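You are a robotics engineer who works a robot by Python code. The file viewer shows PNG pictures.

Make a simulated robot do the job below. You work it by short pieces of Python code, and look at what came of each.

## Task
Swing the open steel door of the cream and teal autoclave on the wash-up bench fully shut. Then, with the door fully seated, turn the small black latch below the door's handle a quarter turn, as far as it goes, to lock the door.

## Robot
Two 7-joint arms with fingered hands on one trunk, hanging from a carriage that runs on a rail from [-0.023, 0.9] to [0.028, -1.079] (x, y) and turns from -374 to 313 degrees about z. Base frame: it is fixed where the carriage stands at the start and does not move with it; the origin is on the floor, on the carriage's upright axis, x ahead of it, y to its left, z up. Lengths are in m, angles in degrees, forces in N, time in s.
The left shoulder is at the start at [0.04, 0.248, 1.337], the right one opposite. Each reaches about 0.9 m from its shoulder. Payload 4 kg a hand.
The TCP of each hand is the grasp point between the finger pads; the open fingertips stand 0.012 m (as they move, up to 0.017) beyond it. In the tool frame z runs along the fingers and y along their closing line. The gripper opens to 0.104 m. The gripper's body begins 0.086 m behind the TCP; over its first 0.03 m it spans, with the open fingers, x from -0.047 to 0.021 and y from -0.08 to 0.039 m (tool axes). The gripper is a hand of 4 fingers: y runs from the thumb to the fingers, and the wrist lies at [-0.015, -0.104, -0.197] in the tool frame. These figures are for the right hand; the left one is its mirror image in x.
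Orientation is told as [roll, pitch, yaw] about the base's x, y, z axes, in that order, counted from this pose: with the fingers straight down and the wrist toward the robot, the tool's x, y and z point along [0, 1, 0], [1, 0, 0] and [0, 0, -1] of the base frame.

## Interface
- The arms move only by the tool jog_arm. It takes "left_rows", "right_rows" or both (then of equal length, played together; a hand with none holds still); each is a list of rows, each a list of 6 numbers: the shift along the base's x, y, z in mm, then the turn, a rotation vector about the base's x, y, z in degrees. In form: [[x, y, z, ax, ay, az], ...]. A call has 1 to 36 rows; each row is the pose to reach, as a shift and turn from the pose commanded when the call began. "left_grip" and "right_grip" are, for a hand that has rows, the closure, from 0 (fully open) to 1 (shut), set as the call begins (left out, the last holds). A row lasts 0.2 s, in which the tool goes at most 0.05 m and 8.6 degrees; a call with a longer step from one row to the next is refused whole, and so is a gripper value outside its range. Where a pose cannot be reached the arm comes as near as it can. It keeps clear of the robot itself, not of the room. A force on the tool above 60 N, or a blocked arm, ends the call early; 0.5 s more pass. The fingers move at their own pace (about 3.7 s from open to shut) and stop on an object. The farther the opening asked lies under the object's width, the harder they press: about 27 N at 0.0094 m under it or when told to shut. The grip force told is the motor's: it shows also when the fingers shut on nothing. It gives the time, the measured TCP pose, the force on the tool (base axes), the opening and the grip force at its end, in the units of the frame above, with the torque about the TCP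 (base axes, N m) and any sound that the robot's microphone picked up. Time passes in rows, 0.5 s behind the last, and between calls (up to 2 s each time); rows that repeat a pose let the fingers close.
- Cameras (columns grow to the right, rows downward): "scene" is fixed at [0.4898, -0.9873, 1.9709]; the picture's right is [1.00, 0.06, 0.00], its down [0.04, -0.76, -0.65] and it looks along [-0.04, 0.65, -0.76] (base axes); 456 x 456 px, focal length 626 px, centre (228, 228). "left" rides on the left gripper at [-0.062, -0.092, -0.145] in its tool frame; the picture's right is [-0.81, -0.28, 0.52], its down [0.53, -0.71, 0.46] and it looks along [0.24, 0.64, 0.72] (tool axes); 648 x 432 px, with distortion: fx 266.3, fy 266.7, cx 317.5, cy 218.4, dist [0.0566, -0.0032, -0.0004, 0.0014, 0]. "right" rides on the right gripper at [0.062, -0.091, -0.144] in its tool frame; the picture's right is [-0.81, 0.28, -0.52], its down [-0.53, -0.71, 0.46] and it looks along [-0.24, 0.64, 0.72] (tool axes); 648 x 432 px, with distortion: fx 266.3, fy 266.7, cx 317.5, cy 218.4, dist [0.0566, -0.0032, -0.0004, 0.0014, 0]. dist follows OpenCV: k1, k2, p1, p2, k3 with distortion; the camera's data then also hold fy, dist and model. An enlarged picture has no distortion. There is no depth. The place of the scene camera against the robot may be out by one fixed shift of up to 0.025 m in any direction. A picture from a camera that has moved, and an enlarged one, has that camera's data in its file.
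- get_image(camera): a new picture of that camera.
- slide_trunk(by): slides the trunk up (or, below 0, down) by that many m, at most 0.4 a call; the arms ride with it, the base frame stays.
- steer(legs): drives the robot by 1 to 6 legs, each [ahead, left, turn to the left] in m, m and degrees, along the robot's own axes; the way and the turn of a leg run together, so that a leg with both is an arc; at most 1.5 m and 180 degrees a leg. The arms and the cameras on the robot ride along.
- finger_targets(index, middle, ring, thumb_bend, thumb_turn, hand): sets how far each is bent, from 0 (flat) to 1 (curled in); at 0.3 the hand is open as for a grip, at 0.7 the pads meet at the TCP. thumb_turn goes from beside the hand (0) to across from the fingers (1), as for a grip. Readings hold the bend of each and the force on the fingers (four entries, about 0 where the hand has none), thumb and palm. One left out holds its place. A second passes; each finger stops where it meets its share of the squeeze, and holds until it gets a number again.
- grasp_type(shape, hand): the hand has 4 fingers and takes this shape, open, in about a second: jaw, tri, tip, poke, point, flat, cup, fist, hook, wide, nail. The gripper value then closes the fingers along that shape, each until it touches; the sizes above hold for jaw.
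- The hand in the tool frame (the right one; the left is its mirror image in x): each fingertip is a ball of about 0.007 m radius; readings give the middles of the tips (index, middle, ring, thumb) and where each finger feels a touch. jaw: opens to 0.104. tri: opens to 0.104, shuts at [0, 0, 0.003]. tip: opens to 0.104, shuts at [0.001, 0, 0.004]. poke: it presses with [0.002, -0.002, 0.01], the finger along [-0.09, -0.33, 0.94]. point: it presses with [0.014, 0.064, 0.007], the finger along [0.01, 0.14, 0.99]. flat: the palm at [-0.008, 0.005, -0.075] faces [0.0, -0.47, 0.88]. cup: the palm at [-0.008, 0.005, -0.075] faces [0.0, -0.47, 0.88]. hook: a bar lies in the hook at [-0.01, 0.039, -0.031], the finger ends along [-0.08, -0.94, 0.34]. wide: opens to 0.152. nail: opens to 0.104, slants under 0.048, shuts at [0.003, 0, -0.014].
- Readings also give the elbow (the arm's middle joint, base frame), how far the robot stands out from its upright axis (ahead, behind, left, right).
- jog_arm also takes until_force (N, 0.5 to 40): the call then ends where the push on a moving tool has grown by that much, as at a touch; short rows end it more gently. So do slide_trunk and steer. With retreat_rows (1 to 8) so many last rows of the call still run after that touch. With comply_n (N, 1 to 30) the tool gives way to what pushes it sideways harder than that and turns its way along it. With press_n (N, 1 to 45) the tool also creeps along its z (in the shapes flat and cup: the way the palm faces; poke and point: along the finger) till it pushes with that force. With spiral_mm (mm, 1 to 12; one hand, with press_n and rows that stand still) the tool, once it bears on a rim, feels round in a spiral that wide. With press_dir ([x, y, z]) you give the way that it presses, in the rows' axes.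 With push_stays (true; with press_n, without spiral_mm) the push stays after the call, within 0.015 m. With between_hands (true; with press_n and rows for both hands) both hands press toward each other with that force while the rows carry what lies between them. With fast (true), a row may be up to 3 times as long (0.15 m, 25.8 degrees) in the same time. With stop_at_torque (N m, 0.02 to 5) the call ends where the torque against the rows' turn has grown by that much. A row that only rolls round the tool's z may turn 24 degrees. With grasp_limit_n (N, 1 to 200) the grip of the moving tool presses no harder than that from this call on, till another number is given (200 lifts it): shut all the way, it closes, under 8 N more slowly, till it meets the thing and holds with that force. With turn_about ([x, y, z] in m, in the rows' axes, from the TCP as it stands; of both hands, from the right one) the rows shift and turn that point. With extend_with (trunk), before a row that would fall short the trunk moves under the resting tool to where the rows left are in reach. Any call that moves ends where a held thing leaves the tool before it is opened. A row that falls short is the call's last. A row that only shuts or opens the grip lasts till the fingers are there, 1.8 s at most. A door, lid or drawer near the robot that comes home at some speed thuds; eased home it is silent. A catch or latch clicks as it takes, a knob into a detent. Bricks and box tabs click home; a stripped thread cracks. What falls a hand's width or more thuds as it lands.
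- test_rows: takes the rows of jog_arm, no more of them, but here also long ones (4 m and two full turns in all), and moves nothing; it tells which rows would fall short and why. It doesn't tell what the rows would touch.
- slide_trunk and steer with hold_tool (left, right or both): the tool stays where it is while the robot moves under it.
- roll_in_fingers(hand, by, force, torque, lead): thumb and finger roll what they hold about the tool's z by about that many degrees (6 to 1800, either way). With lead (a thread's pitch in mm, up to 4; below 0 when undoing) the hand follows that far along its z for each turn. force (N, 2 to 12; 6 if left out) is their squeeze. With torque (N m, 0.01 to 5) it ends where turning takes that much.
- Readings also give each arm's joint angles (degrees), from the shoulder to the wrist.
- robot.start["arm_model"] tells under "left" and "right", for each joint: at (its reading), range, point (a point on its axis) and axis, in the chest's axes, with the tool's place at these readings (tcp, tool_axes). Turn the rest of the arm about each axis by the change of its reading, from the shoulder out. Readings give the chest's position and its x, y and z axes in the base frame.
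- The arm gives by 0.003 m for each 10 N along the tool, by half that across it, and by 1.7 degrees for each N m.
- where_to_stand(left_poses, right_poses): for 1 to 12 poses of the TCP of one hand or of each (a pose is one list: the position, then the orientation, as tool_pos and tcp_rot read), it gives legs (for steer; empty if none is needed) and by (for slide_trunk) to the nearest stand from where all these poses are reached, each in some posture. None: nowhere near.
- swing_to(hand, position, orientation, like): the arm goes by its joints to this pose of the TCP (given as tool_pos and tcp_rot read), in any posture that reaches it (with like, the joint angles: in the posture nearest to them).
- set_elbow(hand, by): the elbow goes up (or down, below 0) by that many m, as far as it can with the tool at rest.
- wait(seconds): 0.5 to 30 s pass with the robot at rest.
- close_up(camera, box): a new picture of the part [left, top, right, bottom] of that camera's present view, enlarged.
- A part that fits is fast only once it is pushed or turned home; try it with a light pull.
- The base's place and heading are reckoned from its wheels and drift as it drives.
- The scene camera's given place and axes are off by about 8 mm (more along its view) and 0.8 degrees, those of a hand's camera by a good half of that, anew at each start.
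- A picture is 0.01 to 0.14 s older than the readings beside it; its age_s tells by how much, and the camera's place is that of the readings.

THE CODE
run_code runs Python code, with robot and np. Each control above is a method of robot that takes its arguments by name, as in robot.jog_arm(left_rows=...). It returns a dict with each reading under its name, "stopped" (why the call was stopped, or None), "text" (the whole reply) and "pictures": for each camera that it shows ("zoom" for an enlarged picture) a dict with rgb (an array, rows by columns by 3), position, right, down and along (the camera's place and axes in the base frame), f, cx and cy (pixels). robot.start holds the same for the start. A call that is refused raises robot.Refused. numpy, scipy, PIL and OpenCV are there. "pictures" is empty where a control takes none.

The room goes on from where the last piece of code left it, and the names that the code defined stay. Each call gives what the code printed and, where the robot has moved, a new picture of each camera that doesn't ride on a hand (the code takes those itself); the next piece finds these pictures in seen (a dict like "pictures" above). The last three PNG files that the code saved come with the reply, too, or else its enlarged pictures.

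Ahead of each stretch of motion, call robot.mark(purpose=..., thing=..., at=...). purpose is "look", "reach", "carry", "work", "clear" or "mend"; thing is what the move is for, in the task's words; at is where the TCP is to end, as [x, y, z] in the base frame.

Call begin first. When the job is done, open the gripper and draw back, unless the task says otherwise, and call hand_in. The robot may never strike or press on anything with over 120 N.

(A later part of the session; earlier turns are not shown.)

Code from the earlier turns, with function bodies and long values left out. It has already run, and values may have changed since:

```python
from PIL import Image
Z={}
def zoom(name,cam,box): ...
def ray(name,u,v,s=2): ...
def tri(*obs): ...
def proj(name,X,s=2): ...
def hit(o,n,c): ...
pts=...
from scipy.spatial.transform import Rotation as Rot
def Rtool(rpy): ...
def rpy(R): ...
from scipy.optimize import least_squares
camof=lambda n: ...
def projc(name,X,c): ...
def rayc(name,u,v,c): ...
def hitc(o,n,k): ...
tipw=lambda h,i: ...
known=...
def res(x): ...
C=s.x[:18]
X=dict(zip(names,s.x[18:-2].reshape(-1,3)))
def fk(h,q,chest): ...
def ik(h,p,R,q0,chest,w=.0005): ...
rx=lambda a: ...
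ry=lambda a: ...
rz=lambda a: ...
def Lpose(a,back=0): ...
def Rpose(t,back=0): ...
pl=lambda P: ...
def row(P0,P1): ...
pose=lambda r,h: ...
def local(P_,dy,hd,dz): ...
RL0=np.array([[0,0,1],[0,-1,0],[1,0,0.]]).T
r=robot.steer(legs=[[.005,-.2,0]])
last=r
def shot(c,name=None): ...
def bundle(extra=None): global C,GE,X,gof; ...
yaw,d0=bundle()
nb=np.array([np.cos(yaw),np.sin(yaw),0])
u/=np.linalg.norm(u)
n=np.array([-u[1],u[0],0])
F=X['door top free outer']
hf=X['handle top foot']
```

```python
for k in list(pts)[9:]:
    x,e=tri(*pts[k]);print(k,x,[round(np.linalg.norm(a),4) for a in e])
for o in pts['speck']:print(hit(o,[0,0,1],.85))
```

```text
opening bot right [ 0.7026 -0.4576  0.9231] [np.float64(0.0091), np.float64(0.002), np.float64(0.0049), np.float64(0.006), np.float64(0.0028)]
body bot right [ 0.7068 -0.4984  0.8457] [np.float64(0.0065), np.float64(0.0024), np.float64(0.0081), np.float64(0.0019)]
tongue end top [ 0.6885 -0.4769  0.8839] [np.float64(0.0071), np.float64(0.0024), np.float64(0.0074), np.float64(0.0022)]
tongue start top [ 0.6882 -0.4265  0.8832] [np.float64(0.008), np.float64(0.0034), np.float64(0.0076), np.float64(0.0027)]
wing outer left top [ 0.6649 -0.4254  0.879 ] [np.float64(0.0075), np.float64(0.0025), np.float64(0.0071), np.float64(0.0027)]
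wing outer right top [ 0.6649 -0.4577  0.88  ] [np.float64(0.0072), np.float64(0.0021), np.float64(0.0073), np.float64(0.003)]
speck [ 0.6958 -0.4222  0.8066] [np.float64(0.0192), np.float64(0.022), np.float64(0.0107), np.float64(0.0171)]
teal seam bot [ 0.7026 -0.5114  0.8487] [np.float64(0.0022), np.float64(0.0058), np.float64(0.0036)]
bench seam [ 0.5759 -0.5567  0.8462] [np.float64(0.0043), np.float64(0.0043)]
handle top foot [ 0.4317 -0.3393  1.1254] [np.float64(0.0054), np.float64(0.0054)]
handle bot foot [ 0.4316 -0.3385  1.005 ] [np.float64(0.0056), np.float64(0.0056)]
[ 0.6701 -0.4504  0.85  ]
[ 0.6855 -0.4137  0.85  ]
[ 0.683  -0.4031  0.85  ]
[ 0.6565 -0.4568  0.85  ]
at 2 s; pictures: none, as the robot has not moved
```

```python
pts['speck']=[('s_latch',286,580),('r_2latch',511,704),('l_2latch',748,710)]
pts['speck1']=[('r_latch',321,421),('l_2latch',366,693)]
yaw,d0=bundle()
nb=np.array([np.cos(yaw),np.sin(yaw),0])
u=X['door top free outer']-X['door top hinge outer'];print(np.linalg.norm(u));u[2]=0;u/=np.linalg.norm(u);n=np.array([-u[1],u[0],0]);print(u,n,np.degrees(np.arctan2(n[1],n[0])))
F=X['door top free outer'];hf=X['handle top foot']
print('handle',(hf-F)@u,(hf-F)@n,[hitc(('r_door',)+q,u,u@hf) for q in [(340,400),(372,560)]])
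print('door bottom',hitc(('r_door',526,814),u,u@F))
print('boss centre',hitc(('r_2latch',607,403),nb,d0),hitc(('l_2latch',501,470),nb,d0),hitc(('r_latch',521,376),nb,d0))
for q in [(828,555),(822,580),(742,578),(1195,805)]:
    h=hitc(('l_2',)+q,[0,0,1],1.057 if q[0]<1000 else 1.12);print((h-F)@u,(h-F)@n,h)
```

```text
19.683322531546573 [[ 0.0059 -0.0069  0.0283  0.0066  0.0133 -0.0036]
 [-0.0006 -0.0017  0.0012 -0.0005 -0.0011  0.0011]
 [-0.0024  0.0001 -0.0104 -0.0055  0.0046  0.0027]] [ 0.0001 -0.0006  0.    ] 1.3285698291035244 0.682258070215023
door top free outer [ 0.4018 -0.3623  1.1923]
door top free inner [ 0.4074 -0.3677  1.192 ]
door top hinge outer [ 0.676  -0.1203  1.1925]
door top hinge inner [ 0.6815 -0.1262  1.1921]
body top left [ 0.6851 -0.115   1.2069]
body top left seam [ 0.6861 -0.1539  1.2069]
body top right seam [ 0.6928 -0.4521  1.2067]
body top right teal [ 0.6938 -0.4922  1.2066]
opening top right [ 0.6924 -0.4512  1.1689]
opening bot right [ 0.6931 -0.4518  0.9338]
body bot right [ 0.6943 -0.4925  0.8601]
tongue end top [ 0.6769 -0.4715  0.897 ]
tongue start top [ 0.6762 -0.4222  0.8965]
wing outer left top [ 0.6536 -0.4212  0.892 ]
wing outer right top [ 0.6539 -0.4528  0.8927]
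speck [ 0.6546 -0.444   0.8484]
teal seam bot [ 0.6947 -0.5043  0.8605]
bench seam [ 0.5754 -0.5537  0.8486]
handle top foot [ 0.4302 -0.3355  1.1292]
handle bot foot [ 0.4299 -0.3353  1.0082]
speck1 [ 0.6864 -0.4051  0.8476]
0.36567588293213554
[-0.7499 -0.6616  0.    ] [ 0.6616 -0.7499  0.    ] -48.579381448859195
handle -0.038976651884090836 -0.001282877269750764 [array([ 0.408 , -0.3103,  1.1061]), array([ 0.4082, -0.3106,  1.0331])]
door bottom [ 0.401  -0.3613  0.9127]
boss centre [ 0.6925 -0.4324  0.887 ] [ 0.6925 -0.4332  0.8818] [ 0.6925 -0.4319  0.8844]
-0.10834074807864395 -0.003663483105487354 [ 0.4807 -0.2878  1.057 ]
-0.10814767811790865 -0.011493146414106889 [ 0.4753 -0.2821  1.057 ]
-0.12797861088700896 -0.020510042116219065 [ 0.4842 -0.2622  1.057 ]
-0.03698961402752738 -0.03151396655102624 [ 0.4087 -0.3142  1.12  ]
at 2 s; pictures: none, as the robot has not moved
```

```python
H=np.array([.680,-.123,0]);a_open=-48.6;a_shut=1.35
HB=np.array([.4085,-.3115,1.062]);hb=rz(-a_open)@(HB-H);print(hb)
RLd=ry(8)@RL0
def Lpose(a,back=0):
    R=rz(a)@RLd
    return H+rz(a)@hb-back*R[:,2],R
def ease(N,k=.25):
    t=(np.arange(N)+.5)/N;v=np.minimum(1,np.minimum(t,1-t)/k);return np.cumsum(v)/v.sum()
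from math import comb
def path(P0,P1,N,via=(),rot_end=1.):
    cp=[P0[0]]+[np.array(v) for v in via]+[P1[0]];m=len(cp)-1
    rv=Rot.from_matrix(P1[1]@P0[1].T).as_rotvec()
    return [(sum(comb(m,i)*s**i*(1-s)**(m-i)*cp[i] for i in range(m+1)),Rot.from_rotvec(rv*min(1,s/rot_end)).as_matrix()@P0[1]) for s in ease(N)]
L0=pose(last,'left')
LP=path(L0,Lpose(a_open,.05),22,via=[[.45,-.18,1.27],[.36,-.245,1.09]])
rows=[row(L0,p) for p in LP];print(np.round(rows[-1]),np.linalg.norm(rows[-1][3:]))
print(robot.test_rows(left_rows=rows)['text'])
hp=np.array([[x,y,z] for x in (-.024,.047) for y in (-.068,.074) for z in (.011,-.08)]+[[-.062,-.092,-.125]])
for p,R in LP:
    w=p+hp@R.T;d=-(w-F)@n;dz=w[:,2]-1.193
    print(p,np.maximum(d,dz).min().round(3))
```

```text
[-0.0382 -0.3283  1.062 ]
[-149.  -68. -204.   36.  -95. -109.] 149.2021221907424
left hand would fall short: row 11, 12, 13 (row 11: joint 4 at its end (1 is at the shoulder); short by 0.011 m and 5.0 degrees; another posture of the arm reaches the last pose; with extend_with the robot looks for a place from which the rows are in reach)
left fingertips at the last pose, as now bent (base frame): [[0.334, -0.313, 1.063], [0.336, -0.316, 1.079], [0.334, -0.316, 1.097], [0.422, -0.236, 1.069]]
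[ 0.524  -0.2058  1.2726] 0.068
[ 0.5202 -0.2046  1.2723] 0.069
[ 0.5139 -0.203   1.271 ] 0.072
[ 0.5051 -0.2013  1.2681] 0.073
[ 0.4937 -0.2002  1.2624] 0.072
[ 0.4798 -0.2004  1.2529] 0.067
[ 0.4661 -0.202   1.2409] 0.059
[ 0.4527 -0.2048  1.227 ] 0.047
[ 0.4399 -0.2088  1.2115] 0.033
[ 0.4277 -0.2137  1.1949] 0.022
[ 0.4164 -0.2194  1.1777] 0.03
[ 0.406  -0.2258  1.1603] 0.035
[ 0.3969 -0.2325  1.1431] 0.038
[ 0.389  -0.2395  1.1266] 0.042
[ 0.3826 -0.2467  1.1113] 0.046
[ 0.3779 -0.2537  1.0975] 0.05
[ 0.3749 -0.2606  1.0858] 0.055
[ 0.374  -0.2659  1.078 ] 0.059
[ 0.3742 -0.2698  1.0732] 0.062
[ 0.3749 -0.2724  1.0706] 0.064
[ 0.3755 -0.2739  1.0693] 0.065
[ 0.3758 -0.2744  1.069 ] 0.066
at 2 s; pictures: scene
```

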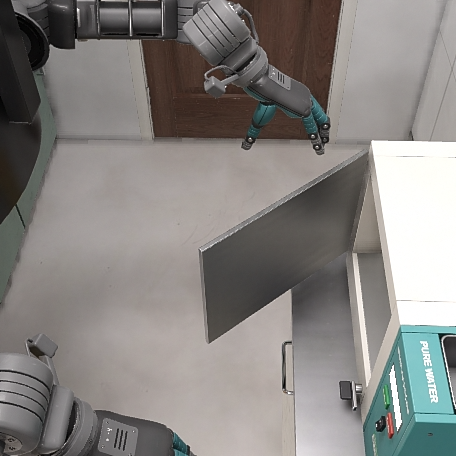

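```python
hp=np.array([[x,y,z] for x in (-.024,.047) for y in (-.055,.06) for z in (.011,-.08)]+[[-.062,-.092,-.125]])
sh=np.array([.045,.051,1.337]);cand=[]
for via,re,N in [([[.45,-.22,1.27],[.36,-.265,1.12]],1,25),([[.48,-.22,1.27],[.36,-.255,1.10]],.85,28),([[.5,-.20,1.25],[.36,-.255,1.09]],.85,28),([[.45,-.24,1.27],[.35,-.265,1.14]],.9,27)]:
    LP=path(L0,Lpose(a_open,.05),N,via=via,rot_end=re);rows=[row(L0,p) for p in LP];cand.append(LP)
    print(robot.test_rows(left_rows=rows+[row(L0,Lpose(a)) for a in (a_open,-35,-20,-10,2)])['text'].split('\n')[0])
    cl=[]
    for p,R in LP:
        w=p+hp@R.T;cl.append(np.maximum(-(w-F)@n,w[:,2]-1.193).min())
    print(np.round(cl,3),min(np.linalg.norm(p+R@[.015,-.104,-.197]-sh) for p,R in LP))
```

```text
every row is in reach
[0.068 0.067 0.064 0.068 0.071 0.069 0.065 0.058 0.049 0.038 0.025 0.021
 0.028 0.03  0.034 0.037 0.042 0.046 0.051 0.056 0.059 0.062 0.064 0.065
 0.066] 0.27346549450939445
every row is in reach
[0.068 0.067 0.064 0.063 0.069 0.071 0.069 0.063 0.056 0.047 0.036 0.023
 0.018 0.027 0.032 0.033 0.04  0.047 0.054 0.062 0.069 0.072 0.07  0.069
 0.068 0.067 0.066 0.066] 0.28174194346764203
every row is in reach
[0.068 0.066 0.062 0.064 0.068 0.065 0.061 0.054 0.046 0.036 0.024 0.011
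 0.019 0.027 0.028 0.033 0.04  0.047 0.054 0.062 0.07  0.072 0.07  0.069
 0.068 0.067 0.066 0.066] 0.28739806779958993
every row is in reach
[0.068 0.067 0.064 0.064 0.07  0.072 0.07  0.066 0.059 0.051 0.041 0.03
 0.021 0.029 0.037 0.035 0.041 0.047 0.054 0.061 0.067 0.071 0.069 0.068
 0.067 0.066 0.066] 0.2715482425790999
at 2 s; pictures: scene
```

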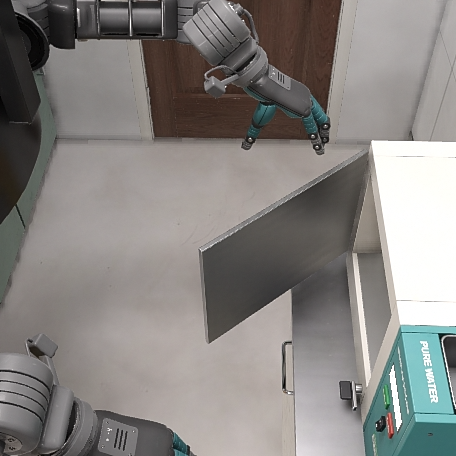

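```python
def show(r,hs=('left','right')):
    print('stopped:',r['stopped'],'t',r['t'])
    for l in r['text'].split('\n'):
        if l.startswith(('left_','right_')):
            if l.startswith(hs):print(l)
        elif not l.startswith(('t:','trunk travel','robot x','stands','chest axes')):print(l)
LP=cand[0]
robot.mark(purpose='reach',thing="autoclave door's handle",at=list(map(float,Lpose(a_open)[0])))
last=robot.jog_arm(left_rows=[row(L0,p) for p in LP],left_grip=.55);show(last,('left',))
shot('left');zoom('l_3','left',[200,120,440,360]);
```

```text
stopped: None t 7.2
left_tool_pos: [0.3757, -0.2728, 1.0687]
left_tcp_rot: [82.1, -0.1, -138.9]
left_contact_force: [0.0, 0.3, -1.0]
left_ft_torque: [-0.01, -0.03, 0.01]
left_opening: 0.0466
left_gripper_force: 0.0
left_shape: jaw
left_bend: [0.52, 0.52, 0.52, 0.52, 1.0]
left_finger forces: [0.1, 0.1, 0.1, 0.0, 0.0, 0.1]
left_fingertips: [[-0.0061, 0.0299, 0.0038], [0.0112, 0.0311, 0.0041], [0.0272, 0.0311, 0.0], [-0.0005, -0.0322, 0.0026]]
left_joint angles: [77.9, 43.2, -118.0, 122.7, -113.4, -18.1, 89.4]
left_elbow: [0.2875, 0.2554, 1.2683]
left joints allow a turn about the tool's z of: [180.0, -290.0]
chest position: [0.0055, -0.1974, 1.3377]
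l_3 (436, 648, 3) {'position': array([ 0.346 , -0.098 ,  1.0264]), 'right': array([ 0.4711, -0.1199, -0.8738]), 'down': array([0.882 , 0.0762, 0.4651]), 'along': array([ 0.0108, -0.9899,  0.1416]), 'f': 490.7, 'cx': 319.9, 'cy': 179.5, 'age_s': 0.037}
at 7 s; pictures: scene, left.png, l_3.png
```

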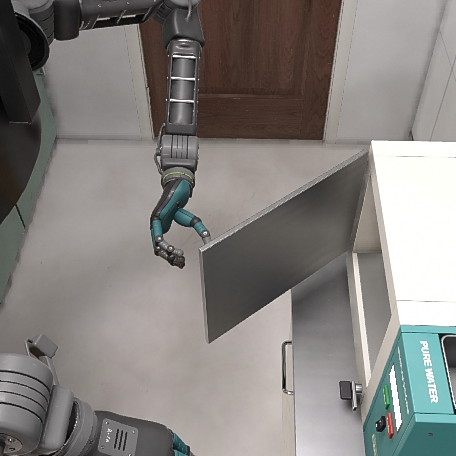

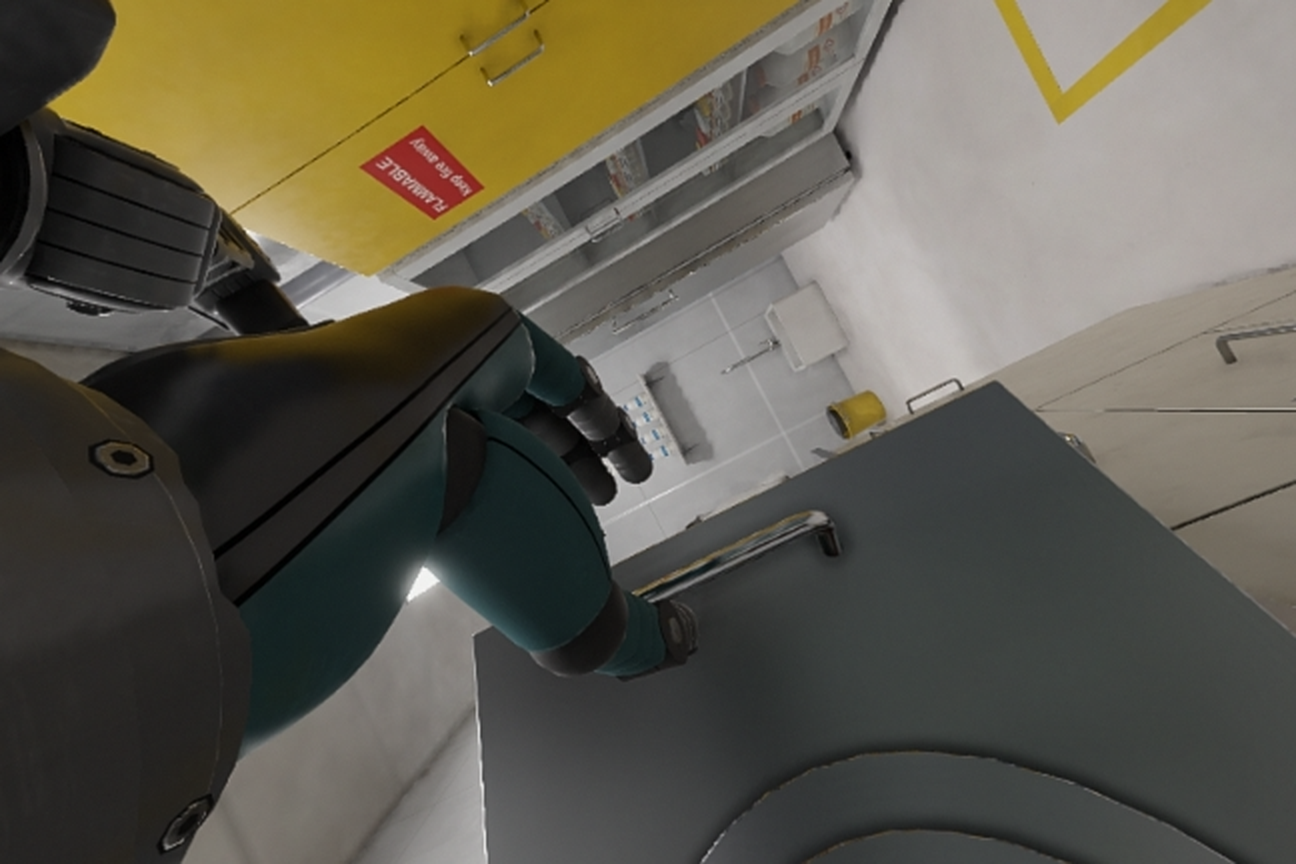

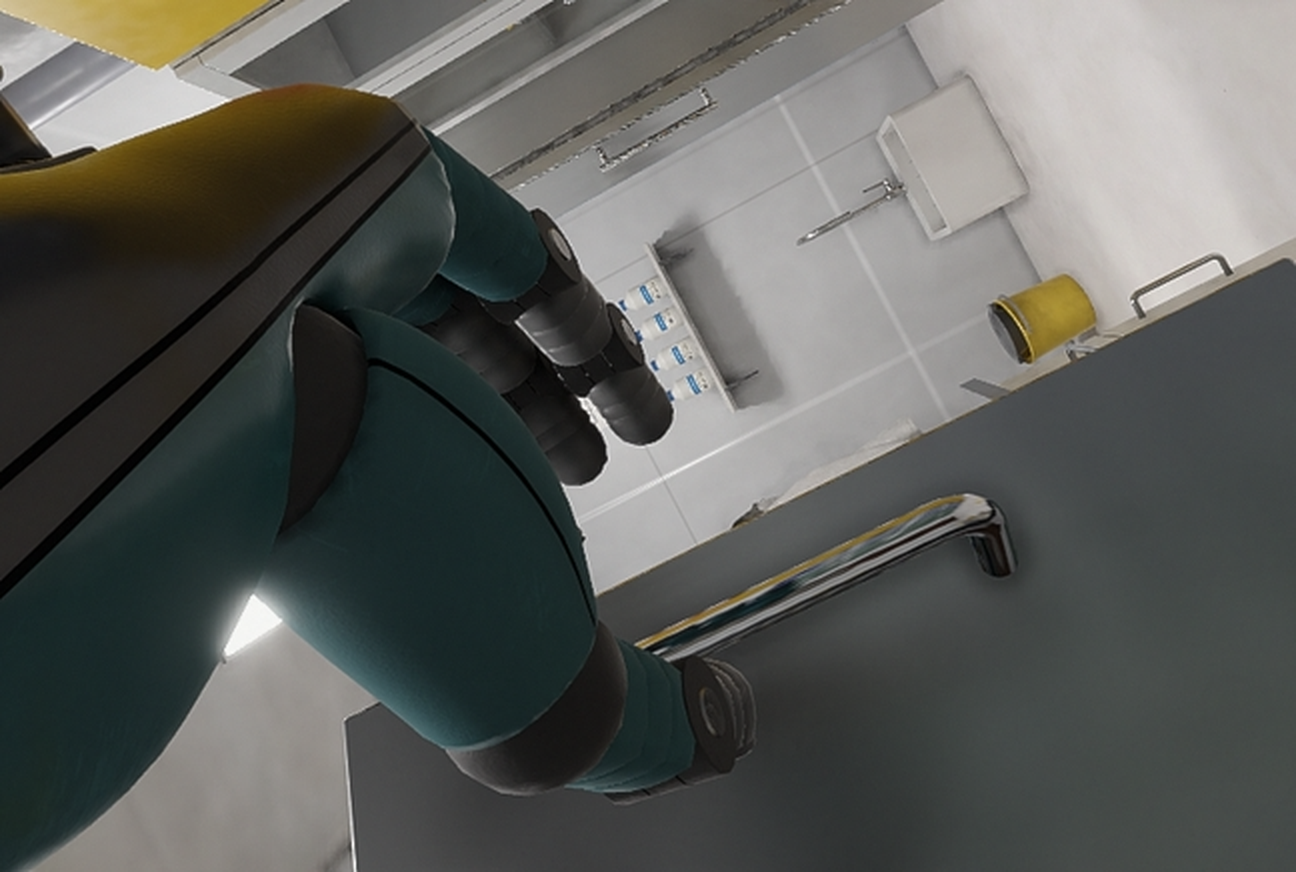

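```python
for k in ['handle bot foot','door top free outer']:print(k,projc('l_3',X[k],C))
print(projc('l_3',HB,C))
pts['handle bot foot']+=[('l_3',1000,562)];pts['door top free outer']+=[('l_3',344,719)]
yaw,d0=bundle()
u=X['door top free outer']-X['door top hinge outer'];u[2]=0;u/=np.linalg.norm(u);n=np.array([-u[1],u[0],0]);print(np.degrees(np.arctan2(n[1],n[0])))
print(hitc(('l_3',790,590),u,u@X['handle bot foot']),hitc(('r_door',356,480),u,u@X['handle bot foot']))
Lc=LP[-1]
print(robot.test_rows(left_rows=[row(Lc,Lpose(a)) for a in (a_open,-35,-20,-10,3)])['text'])
```

```text
handle bot foot [995.5665 567.7127]
door top free outer [340.0291 731.6715]
[749.8156 619.11  ]
21.625437912170835 [[ 0.0061 -0.0071  0.0264  0.0065  0.014  -0.0005]
 [-0.0011 -0.0004  0.0007  0.0009  0.0011  0.0047]
 [-0.0027  0.0007 -0.0099 -0.0081  0.0047  0.0039]] [-0.0004 -0.0003  0.    ] 1.5302498665742295 0.6813435530554433
door top free outer [ 0.401  -0.3621  1.1919]
door top free inner [ 0.4068 -0.3673  1.1916]
door top hinge outer [ 0.6755 -0.1183  1.1921]
door top hinge inner [ 0.6811 -0.1241  1.1918]
body top left [ 0.6846 -0.1129  1.2066]
body top left seam [ 0.6857 -0.1519  1.2066]
body top right seam [ 0.6934 -0.451   1.2064]
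body top right teal [ 0.6945 -0.4912  1.2062]
opening top right [ 0.6931 -0.45    1.1684]
opening bot right [ 0.6939 -0.4506  0.933 ]
body bot right [ 0.6953 -0.4915  0.8592]
tongue end top [ 0.6778 -0.4704  0.896 ]
tongue start top [ 0.6769 -0.421   0.8955]
wing outer left top [ 0.6543 -0.4201  0.8911]
wing outer right top [ 0.6547 -0.4518  0.8918]
speck [ 0.6554 -0.443   0.8474]
teal seam bot [ 0.6958 -0.5032  0.8595]
bench seam [ 0.5764 -0.5531  0.8476]
handle top foot [ 0.4298 -0.335   1.1286]
handle bot foot [ 0.4297 -0.3347  1.0081]
speck1 [ 0.6871 -0.4038  0.8468]
-48.39825399074023
[ 0.4069 -0.309   1.0522] [ 0.408  -0.3103  1.0727]
every row is in reach
left fingertips at the last pose, as now bent (base frame): [[0.664, -0.482, 1.056], [0.667, -0.482, 1.072], [0.665, -0.483, 1.089], [0.661, -0.42, 1.062]]
at 7 s; pictures: scene
```

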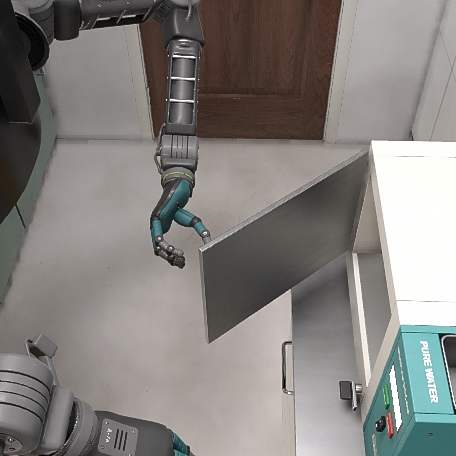

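```python
H=np.array([.6795,-.1215,0]);a_open=-48.4;a_shut=1.5
HB=np.array([.4078,-.310,1.062])+.002*n;hb=rz(-a_open)@(HB-H);print(hb)
G=Lpose(a_open)
last=robot.jog_arm(left_rows=[row(Lc,p) for p in path(Lc,G,6)],left_grip=.68);Lc=G;print(last['stopped'],last['left_contact_force'])
if last['stopped'] is None:
    last=robot.jog_arm(left_rows=[[0]*6],left_grip=1.,grasp_limit_n=22)
show(last,('left',));zoom('l_4','left',[200,120,440,360]);
```

```text
[-0.0374 -0.3283  1.062 ]
None [0.5, 0.2, 0.3]
stopped: None t 11.1
left_tool_pos: [0.4111, -0.3083, 1.0628]
left_tcp_rot: [82.1, -0.1, -138.2]
left_contact_force: [2.9, 2.0, -0.2]
left_mean force: [0.07, -0.11, -0.1]
left_ft_torque: [0.03, -0.01, -0.08]
left_opening: 0.0019
left_gripper_force: 22.2
left_shape: jaw
left_bend: [0.71, 0.72, 0.71, 0.74, 1.0]
left_finger forces: [0.0, 0.0, 0.0, 0.0, 0.0, 0.0]
left_fingertips: [[-0.0072, 0.0062, 0.0029], [0.0111, 0.0038, 0.0005], [0.0268, 0.0057, -0.0007], [0.0, -0.0004, -0.0001]]
left_joint angles: [77.2, 35.3, -115.5, 114.2, -111.3, -18.2, 91.4]
left_elbow: [0.3156, 0.2195, 1.2626]
left joints allow a turn about the tool's z of: [180.0, -280.0]
chest position: [0.0057, -0.196, 1.3367]
l_4 (436, 648, 3) {'position': array([ 0.3808, -0.1352,  1.0203]), 'right': array([ 0.4729, -0.1152, -0.8736]), 'down': array([0.8809, 0.0843, 0.4657]), 'along': array([ 0.02  , -0.9897,  0.1414]), 'f': 490.7, 'cx': 319.9, 'cy': 179.5, 'age_s': 0.027}
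at 11 s; pictures: scene, l_4.png
```

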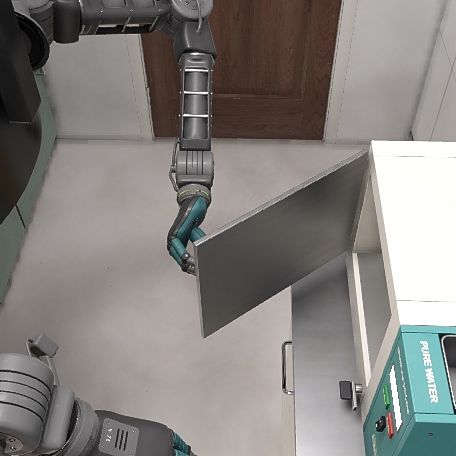

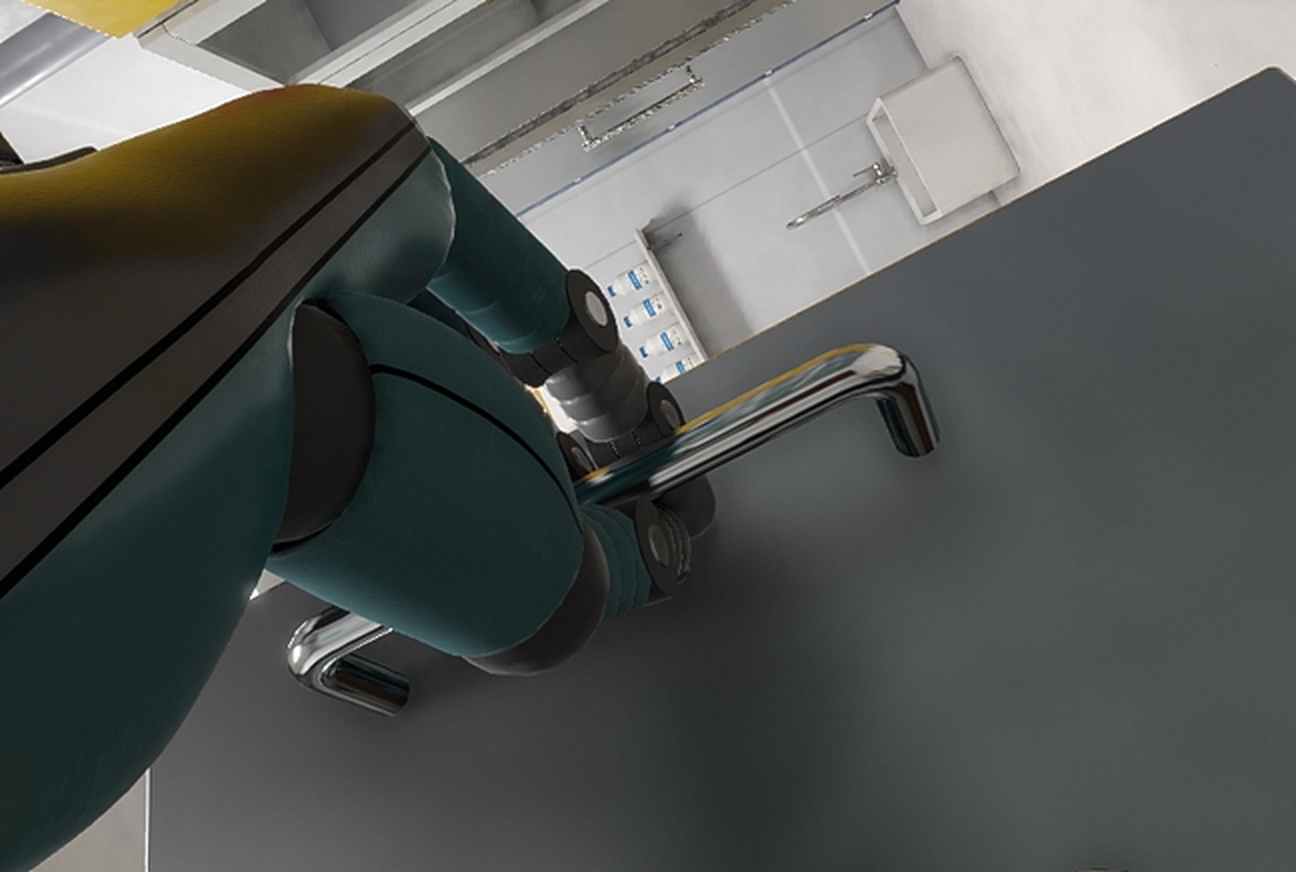

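```python
G=Lc
hb=np.array([-.0145,-.3283,1.062])
a0=np.degrees(np.arctan2(*(G[0]-H)[1::-1])-np.arctan2(hb[1],hb[0]));print(a0)
dG=G[0]-Lpose(a0)[0];a1=-2.5
LP=[(Lpose(a0+(a1-a0)*s)[0]+dG*(1-s),rz(a_open+(a1-a_open)*s)@RLd) for s in ease(20)]
robot.mark(purpose='work',thing='steel door of the autoclave',at=list(map(float,Lpose(a_shut)[0])))
last=robot.jog_arm(left_rows=[row(G,p) for p in LP],comply_n=12);Lc=LP[-1];print(Lc[0])
show(last,('left',));zoom('s_5','scene',[290,240,456,406]);zoom('l_5','left',[200,100,560,360]);
```

```text
-52.374631684881194
[ 0.6507 -0.4489  1.062 ]
stopped: stopped in row 4 (left hand): the held thing left the tool; the commanded pose is now the measured one t 12.3
left_tool_pos: [0.415, -0.3154, 1.0613]
left_tcp_rot: [82.1, 0.2, -137.3]
left_contact_force: [2.6, 2.5, 0.5]
left_ft_torque: [-0.01, -0.01, -0.03]
left_opening: 0.0006
left_gripper_force: 21.8
left_shape: jaw
left_bend: [0.71, 0.71, 0.71, 0.75, 1.0]
left_finger forces: [0.0, 0.1, 0.0, 0.1, 2.0, 0.0]
left_fingertips: [[-0.0085, 0.0058, 0.0033], [0.0105, 0.0028, 0.0021], [0.0266, 0.0055, -0.0021], [0.0, 0.001, 0.0]]
left_touch: [-, -, -, [-0.0002, -0.002, -0.0205]]
left_joint angles: [75.4, 34.9, -113.4, 113.7, -109.4, -16.6, 89.0]
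left_elbow: [0.3133, 0.214, 1.2552]
left joints allow a turn about the tool's z of: [190.0, -280.0]
chest position: [0.0052, -0.1962, 1.3366]
stopped in row 4 (left hand): the held thing left the tool; the commanded pose is now the measured one
s_5 (456, 456, 3) {'position': array([ 0.4898, -0.9873,  1.9709]), 'right': array([0.9983, 0.0574, 0.    ]), 'down': array([ 0.0435, -0.7562, -0.6528]), 'along': array([-0.0375,  0.6518, -0.7575]), 'f': 1720.8, 'cx': -170.3, 'cy': -33.0, 'age_s': 0.023}
l_5 (436, 648, 3) {'position': array([ 0.3806, -0.14  ,  1.0203]), 'right': array([ 0.4774, -0.107 , -0.8721]), 'down': array([0.8781, 0.0947, 0.469 ]), 'along': array([ 0.0325, -0.9898,  0.1392]), 'f': 454.9, 'cx': 225.2, 'cy': 198.9, 'age_s': 0.032}
at 12 s; pictures: scene, s_5.png, l_5.png
```

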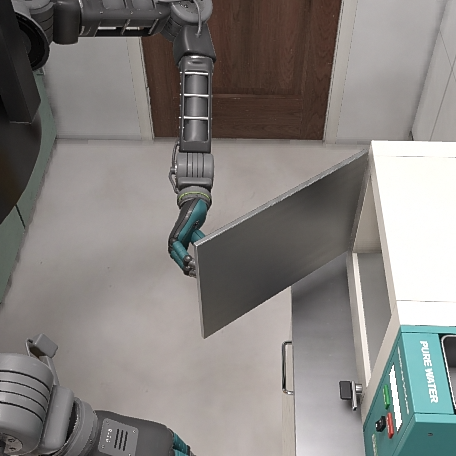

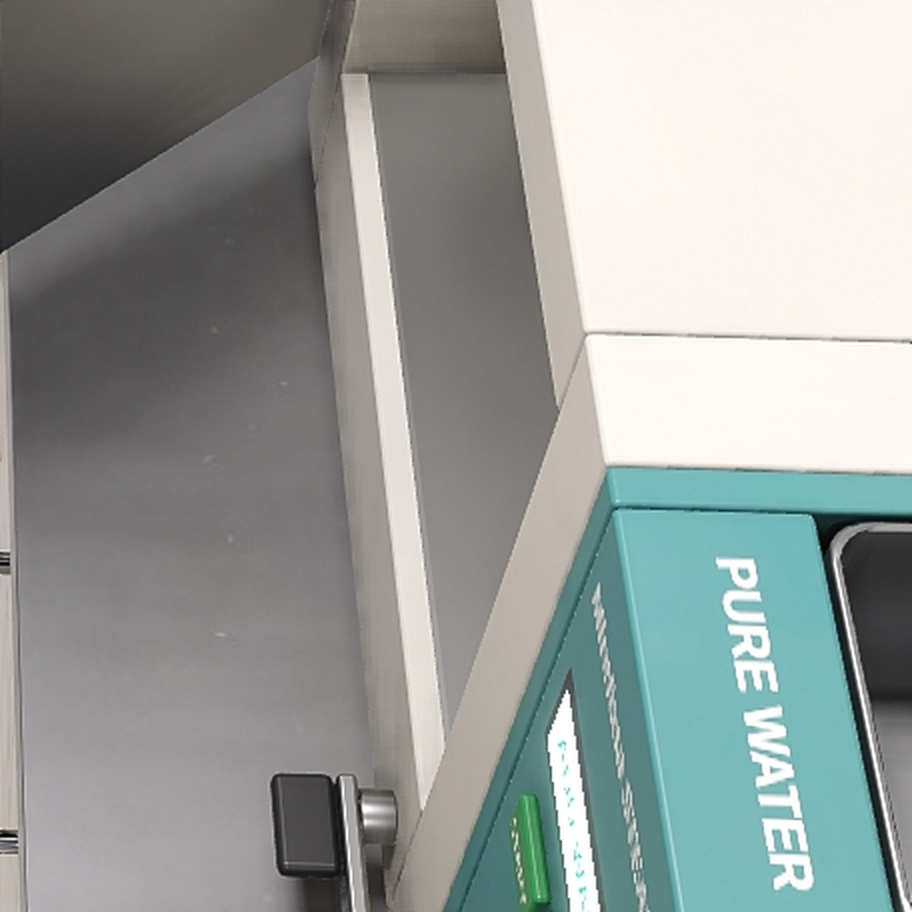

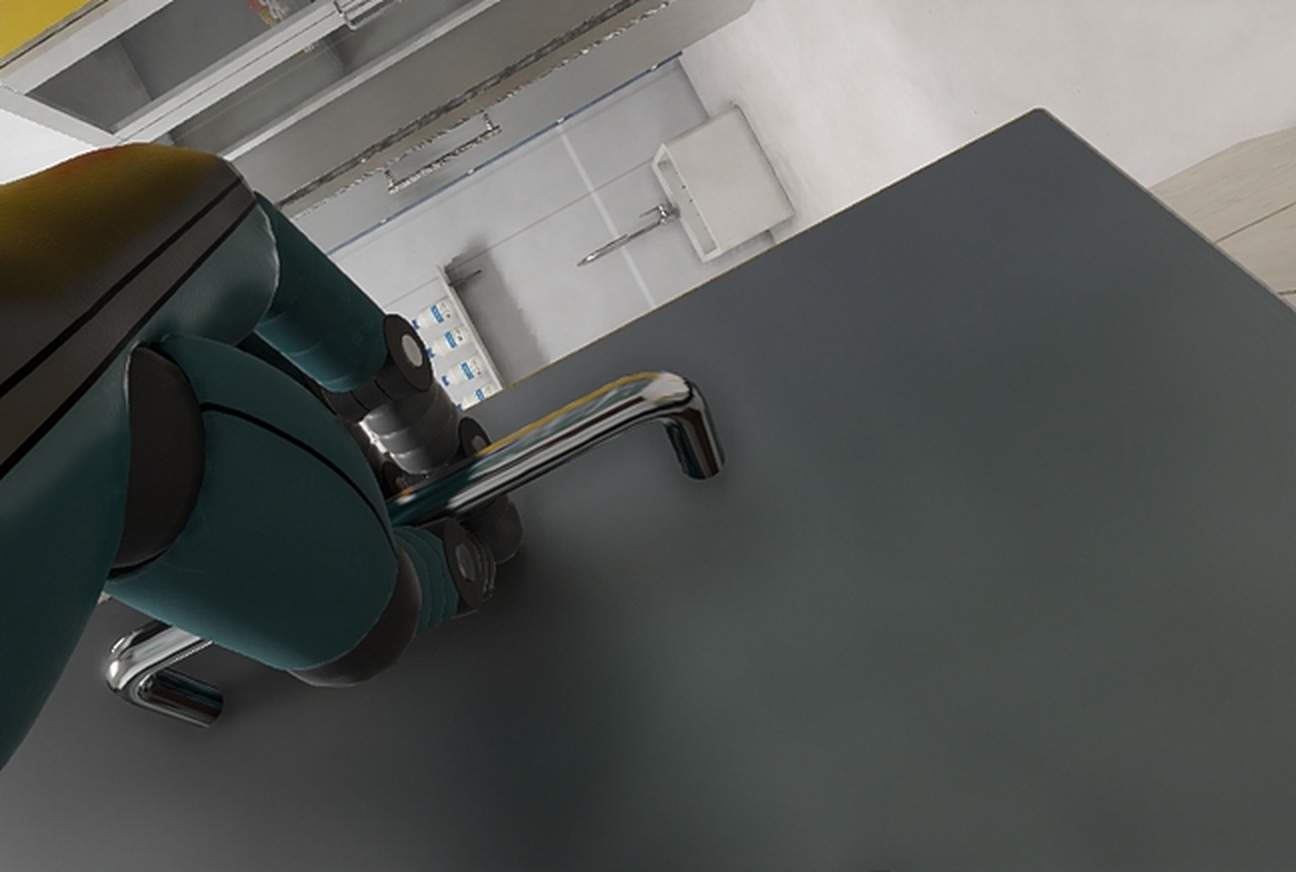

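```python
G=pose(last,'left')
hb=np.array([-.0145,-.3255,1.062])
a0=np.degrees(np.arctan2(*(G[0]-H)[1::-1])-np.arctan2(hb[1],hb[0]));print(a0)
dG=G[0]-Lpose(a0)[0];a1=-2.5;ar=-47.3;print(dG)
LP=[(Lpose(a0+(a1-a0)*s)[0]+dG*(1-s),rz(ar+(a1-ar)*s)@RLd) for s in ease(20)]
last=robot.jog_arm(left_rows=[row(G,p) for p in LP],comply_n=12);Lc=LP[-1];print(Lc[0])
show(last,('left',));zoom('s_5','scene',[290,240,456,406]);zoom('l_5','left',[200,100,560,360]);
```

```text
-51.20489414800287
[-0.0017 -0.0013 -0.0007]
[ 0.6508 -0.4461  1.062 ]
stopped: None t 16.6
left_tool_pos: [0.6512, -0.4457, 1.0625]
left_tcp_rot: [82.1, 0.0, -93.0]
left_contact_force: [1.1, 2.6, 0.4]
left_ft_torque: [0.01, 0.02, -0.04]
left_opening: 0.0006
left_gripper_force: 21.4
left_shape: jaw
left_bend: [0.71, 0.71, 0.71, 0.75, 1.0]
left_finger forces: [0.1, 0.1, 0.0, 0.1, 1.4, 0.1]
left_fingertips: [[-0.0085, 0.0058, 0.0033], [0.0105, 0.0028, 0.0021], [0.0266, 0.0055, -0.0021], [0.0, 0.001, 0.0]]
left_touch: [-, -, -, [-0.0005, -0.0015, -0.0206]]
left_joint angles: [69.4, -7.7, -102.4, 61.3, -29.3, -34.2, 27.1]
left_elbow: [0.3388, -0.0199, 1.218]
left joints allow a turn about the tool's z of: [70.0, -50.0]
chest position: [0.0054, -0.1961, 1.3367]
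s_5 (456, 456, 3) {'position': array([ 0.4898, -0.9873,  1.9709]), 'right': array([0.9983, 0.0574, 0.    ]), 'down': array([ 0.0435, -0.7562, -0.6528]), 'along': array([-0.0375,  0.6518, -0.7575]), 'f': 1720.8, 'cx': -170.3, 'cy': -33.0, 'age_s': 0.032}
l_5 (436, 648, 3) {'position': array([ 0.5061, -0.3445,  1.0205]), 'right': array([ 0.4133,  0.255 , -0.8742]), 'down': array([0.5602, 0.6857, 0.4647]), 'along': array([ 0.718 , -0.6818,  0.1405]), 'f': 454.9, 'cx': 225.2, 'cy': 198.9, 'age_s': 0.041}
at 17 s; pictures: scene, s_5.png, l_5.png
```

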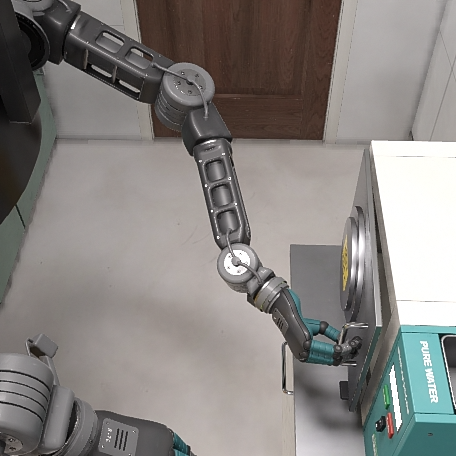

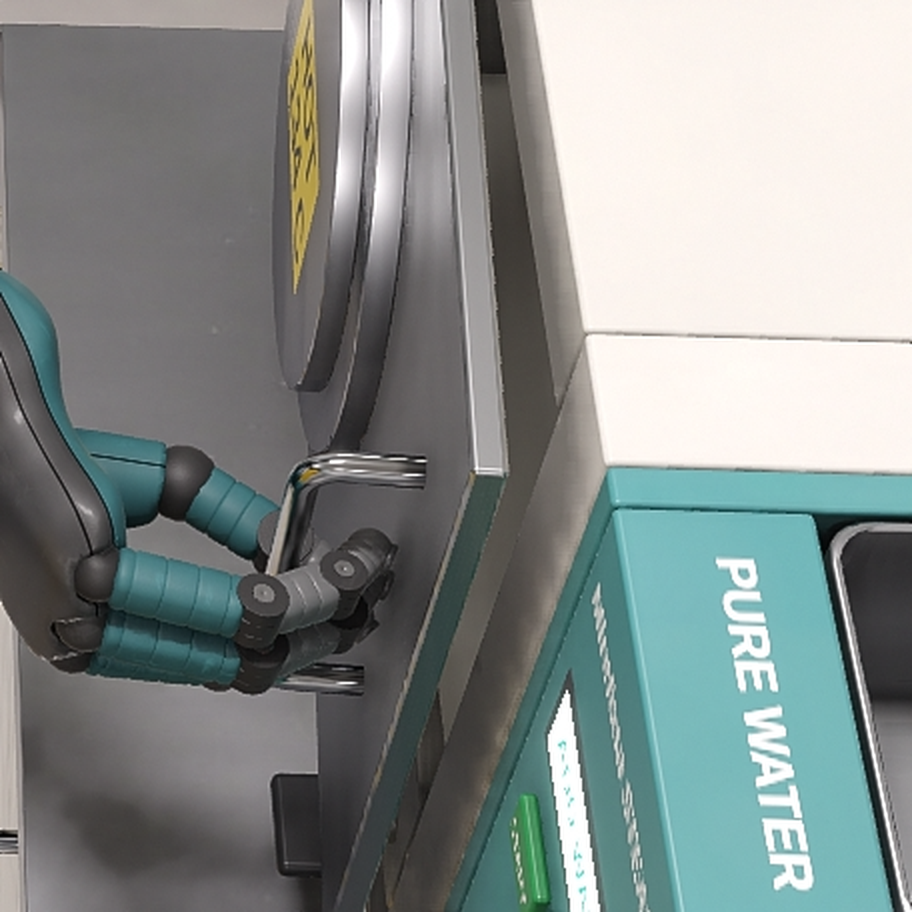

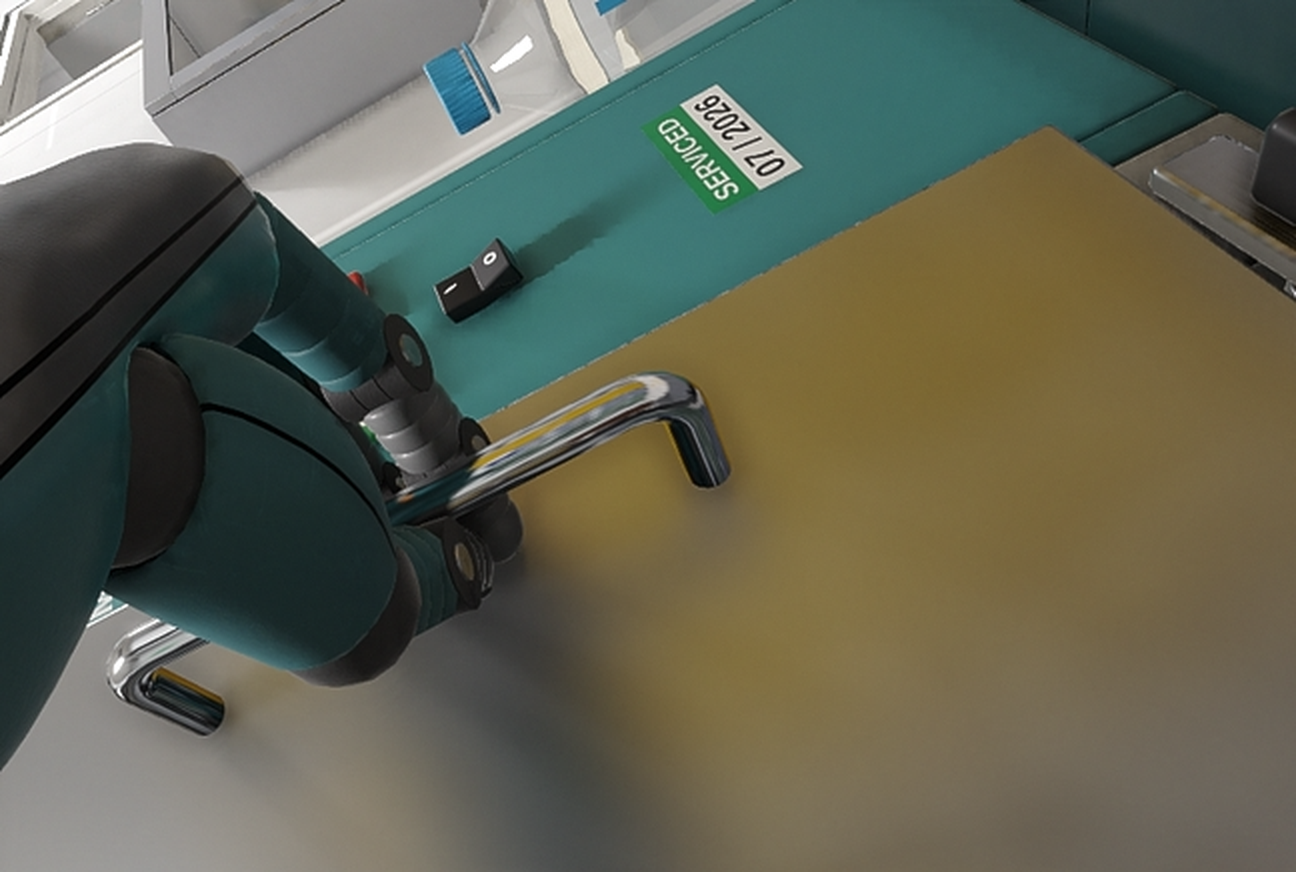

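```python
G=Lc
LP=[Lpose(a) for a in np.linspace(a1,3.3,10)[1:]]
last=robot.jog_arm(left_rows=[row(G,p) for p in LP],until_force=7)
show(last,('left',));zoom('s_6','scene',[330,290,440,400]);zoom('l_6','left',[400,100,648,300]);
```

```text
stopped: stopped in row 8 (left hand): the force on the tool changed by as much as was asked; the commanded pose now lies on the row's line, as far along as the tool got t 18.8
left_tool_pos: [0.6699, -0.446, 1.0621]
left_tcp_rot: [81.8, 0.4, -88.8]
left_contact_force: [-1.6, 4.1, 0.6]
left_ft_torque: [0.01, 0.0, -0.08]
left_opening: 0.0004
left_gripper_force: 22.1
left_shape: jaw
left_bend: [0.71, 0.72, 0.71, 0.75, 1.0]
left_finger forces: [0.0, 0.1, 0.1, 0.0, 4.2, 0.0]
left_fingertips: [[-0.0077, 0.0048, 0.0031], [0.0095, 0.0032, 0.0004], [0.0261, 0.0042, -0.0015], [-0.0001, 0.0018, -0.0004]]
left_touch: [-, -, -, [-0.0009, -0.0029, -0.0207]]
left_joint angles: [62.3, -11.0, -90.8, 54.3, -31.6, -31.8, 16.5]
left_elbow: [0.3175, -0.0409, 1.1899]
left joints allow a turn about the tool's z of: [50.0, -40.0]
chest position: [0.0044, -0.1971, 1.3378]
heard: click
stopped in row 8 (left hand): the force on the tool changed by as much as was asked; the commanded pose now lies on the row's line, as far along as the tool got
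s_6 (456, 456, 3) {'position': array([ 0.4898, -0.9873,  1.9709]), 'right': array([0.9983, 0.0574, 0.    ]), 'down': array([ 0.0435, -0.7562, -0.6528]), 'along': array([-0.0375,  0.6518, -0.7575]), 'f': 2596.8, 'cx': -422.8, 'cy': -257.0, 'age_s': 0.035}
l_6 (436, 648, 3) {'position': array([ 0.5164, -0.355 ,  1.0212]), 'right': array([ 0.3909,  0.2872, -0.8746]), 'down': array([0.5115, 0.7221, 0.4657]), 'along': array([ 0.7652, -0.6293,  0.1353]), 'f': 590.2, 'cx': -50.1, 'cy': 257.5, 'age_s': 0.044}
at 19 s; pictures: scene, s_6.png, l_6.png
```

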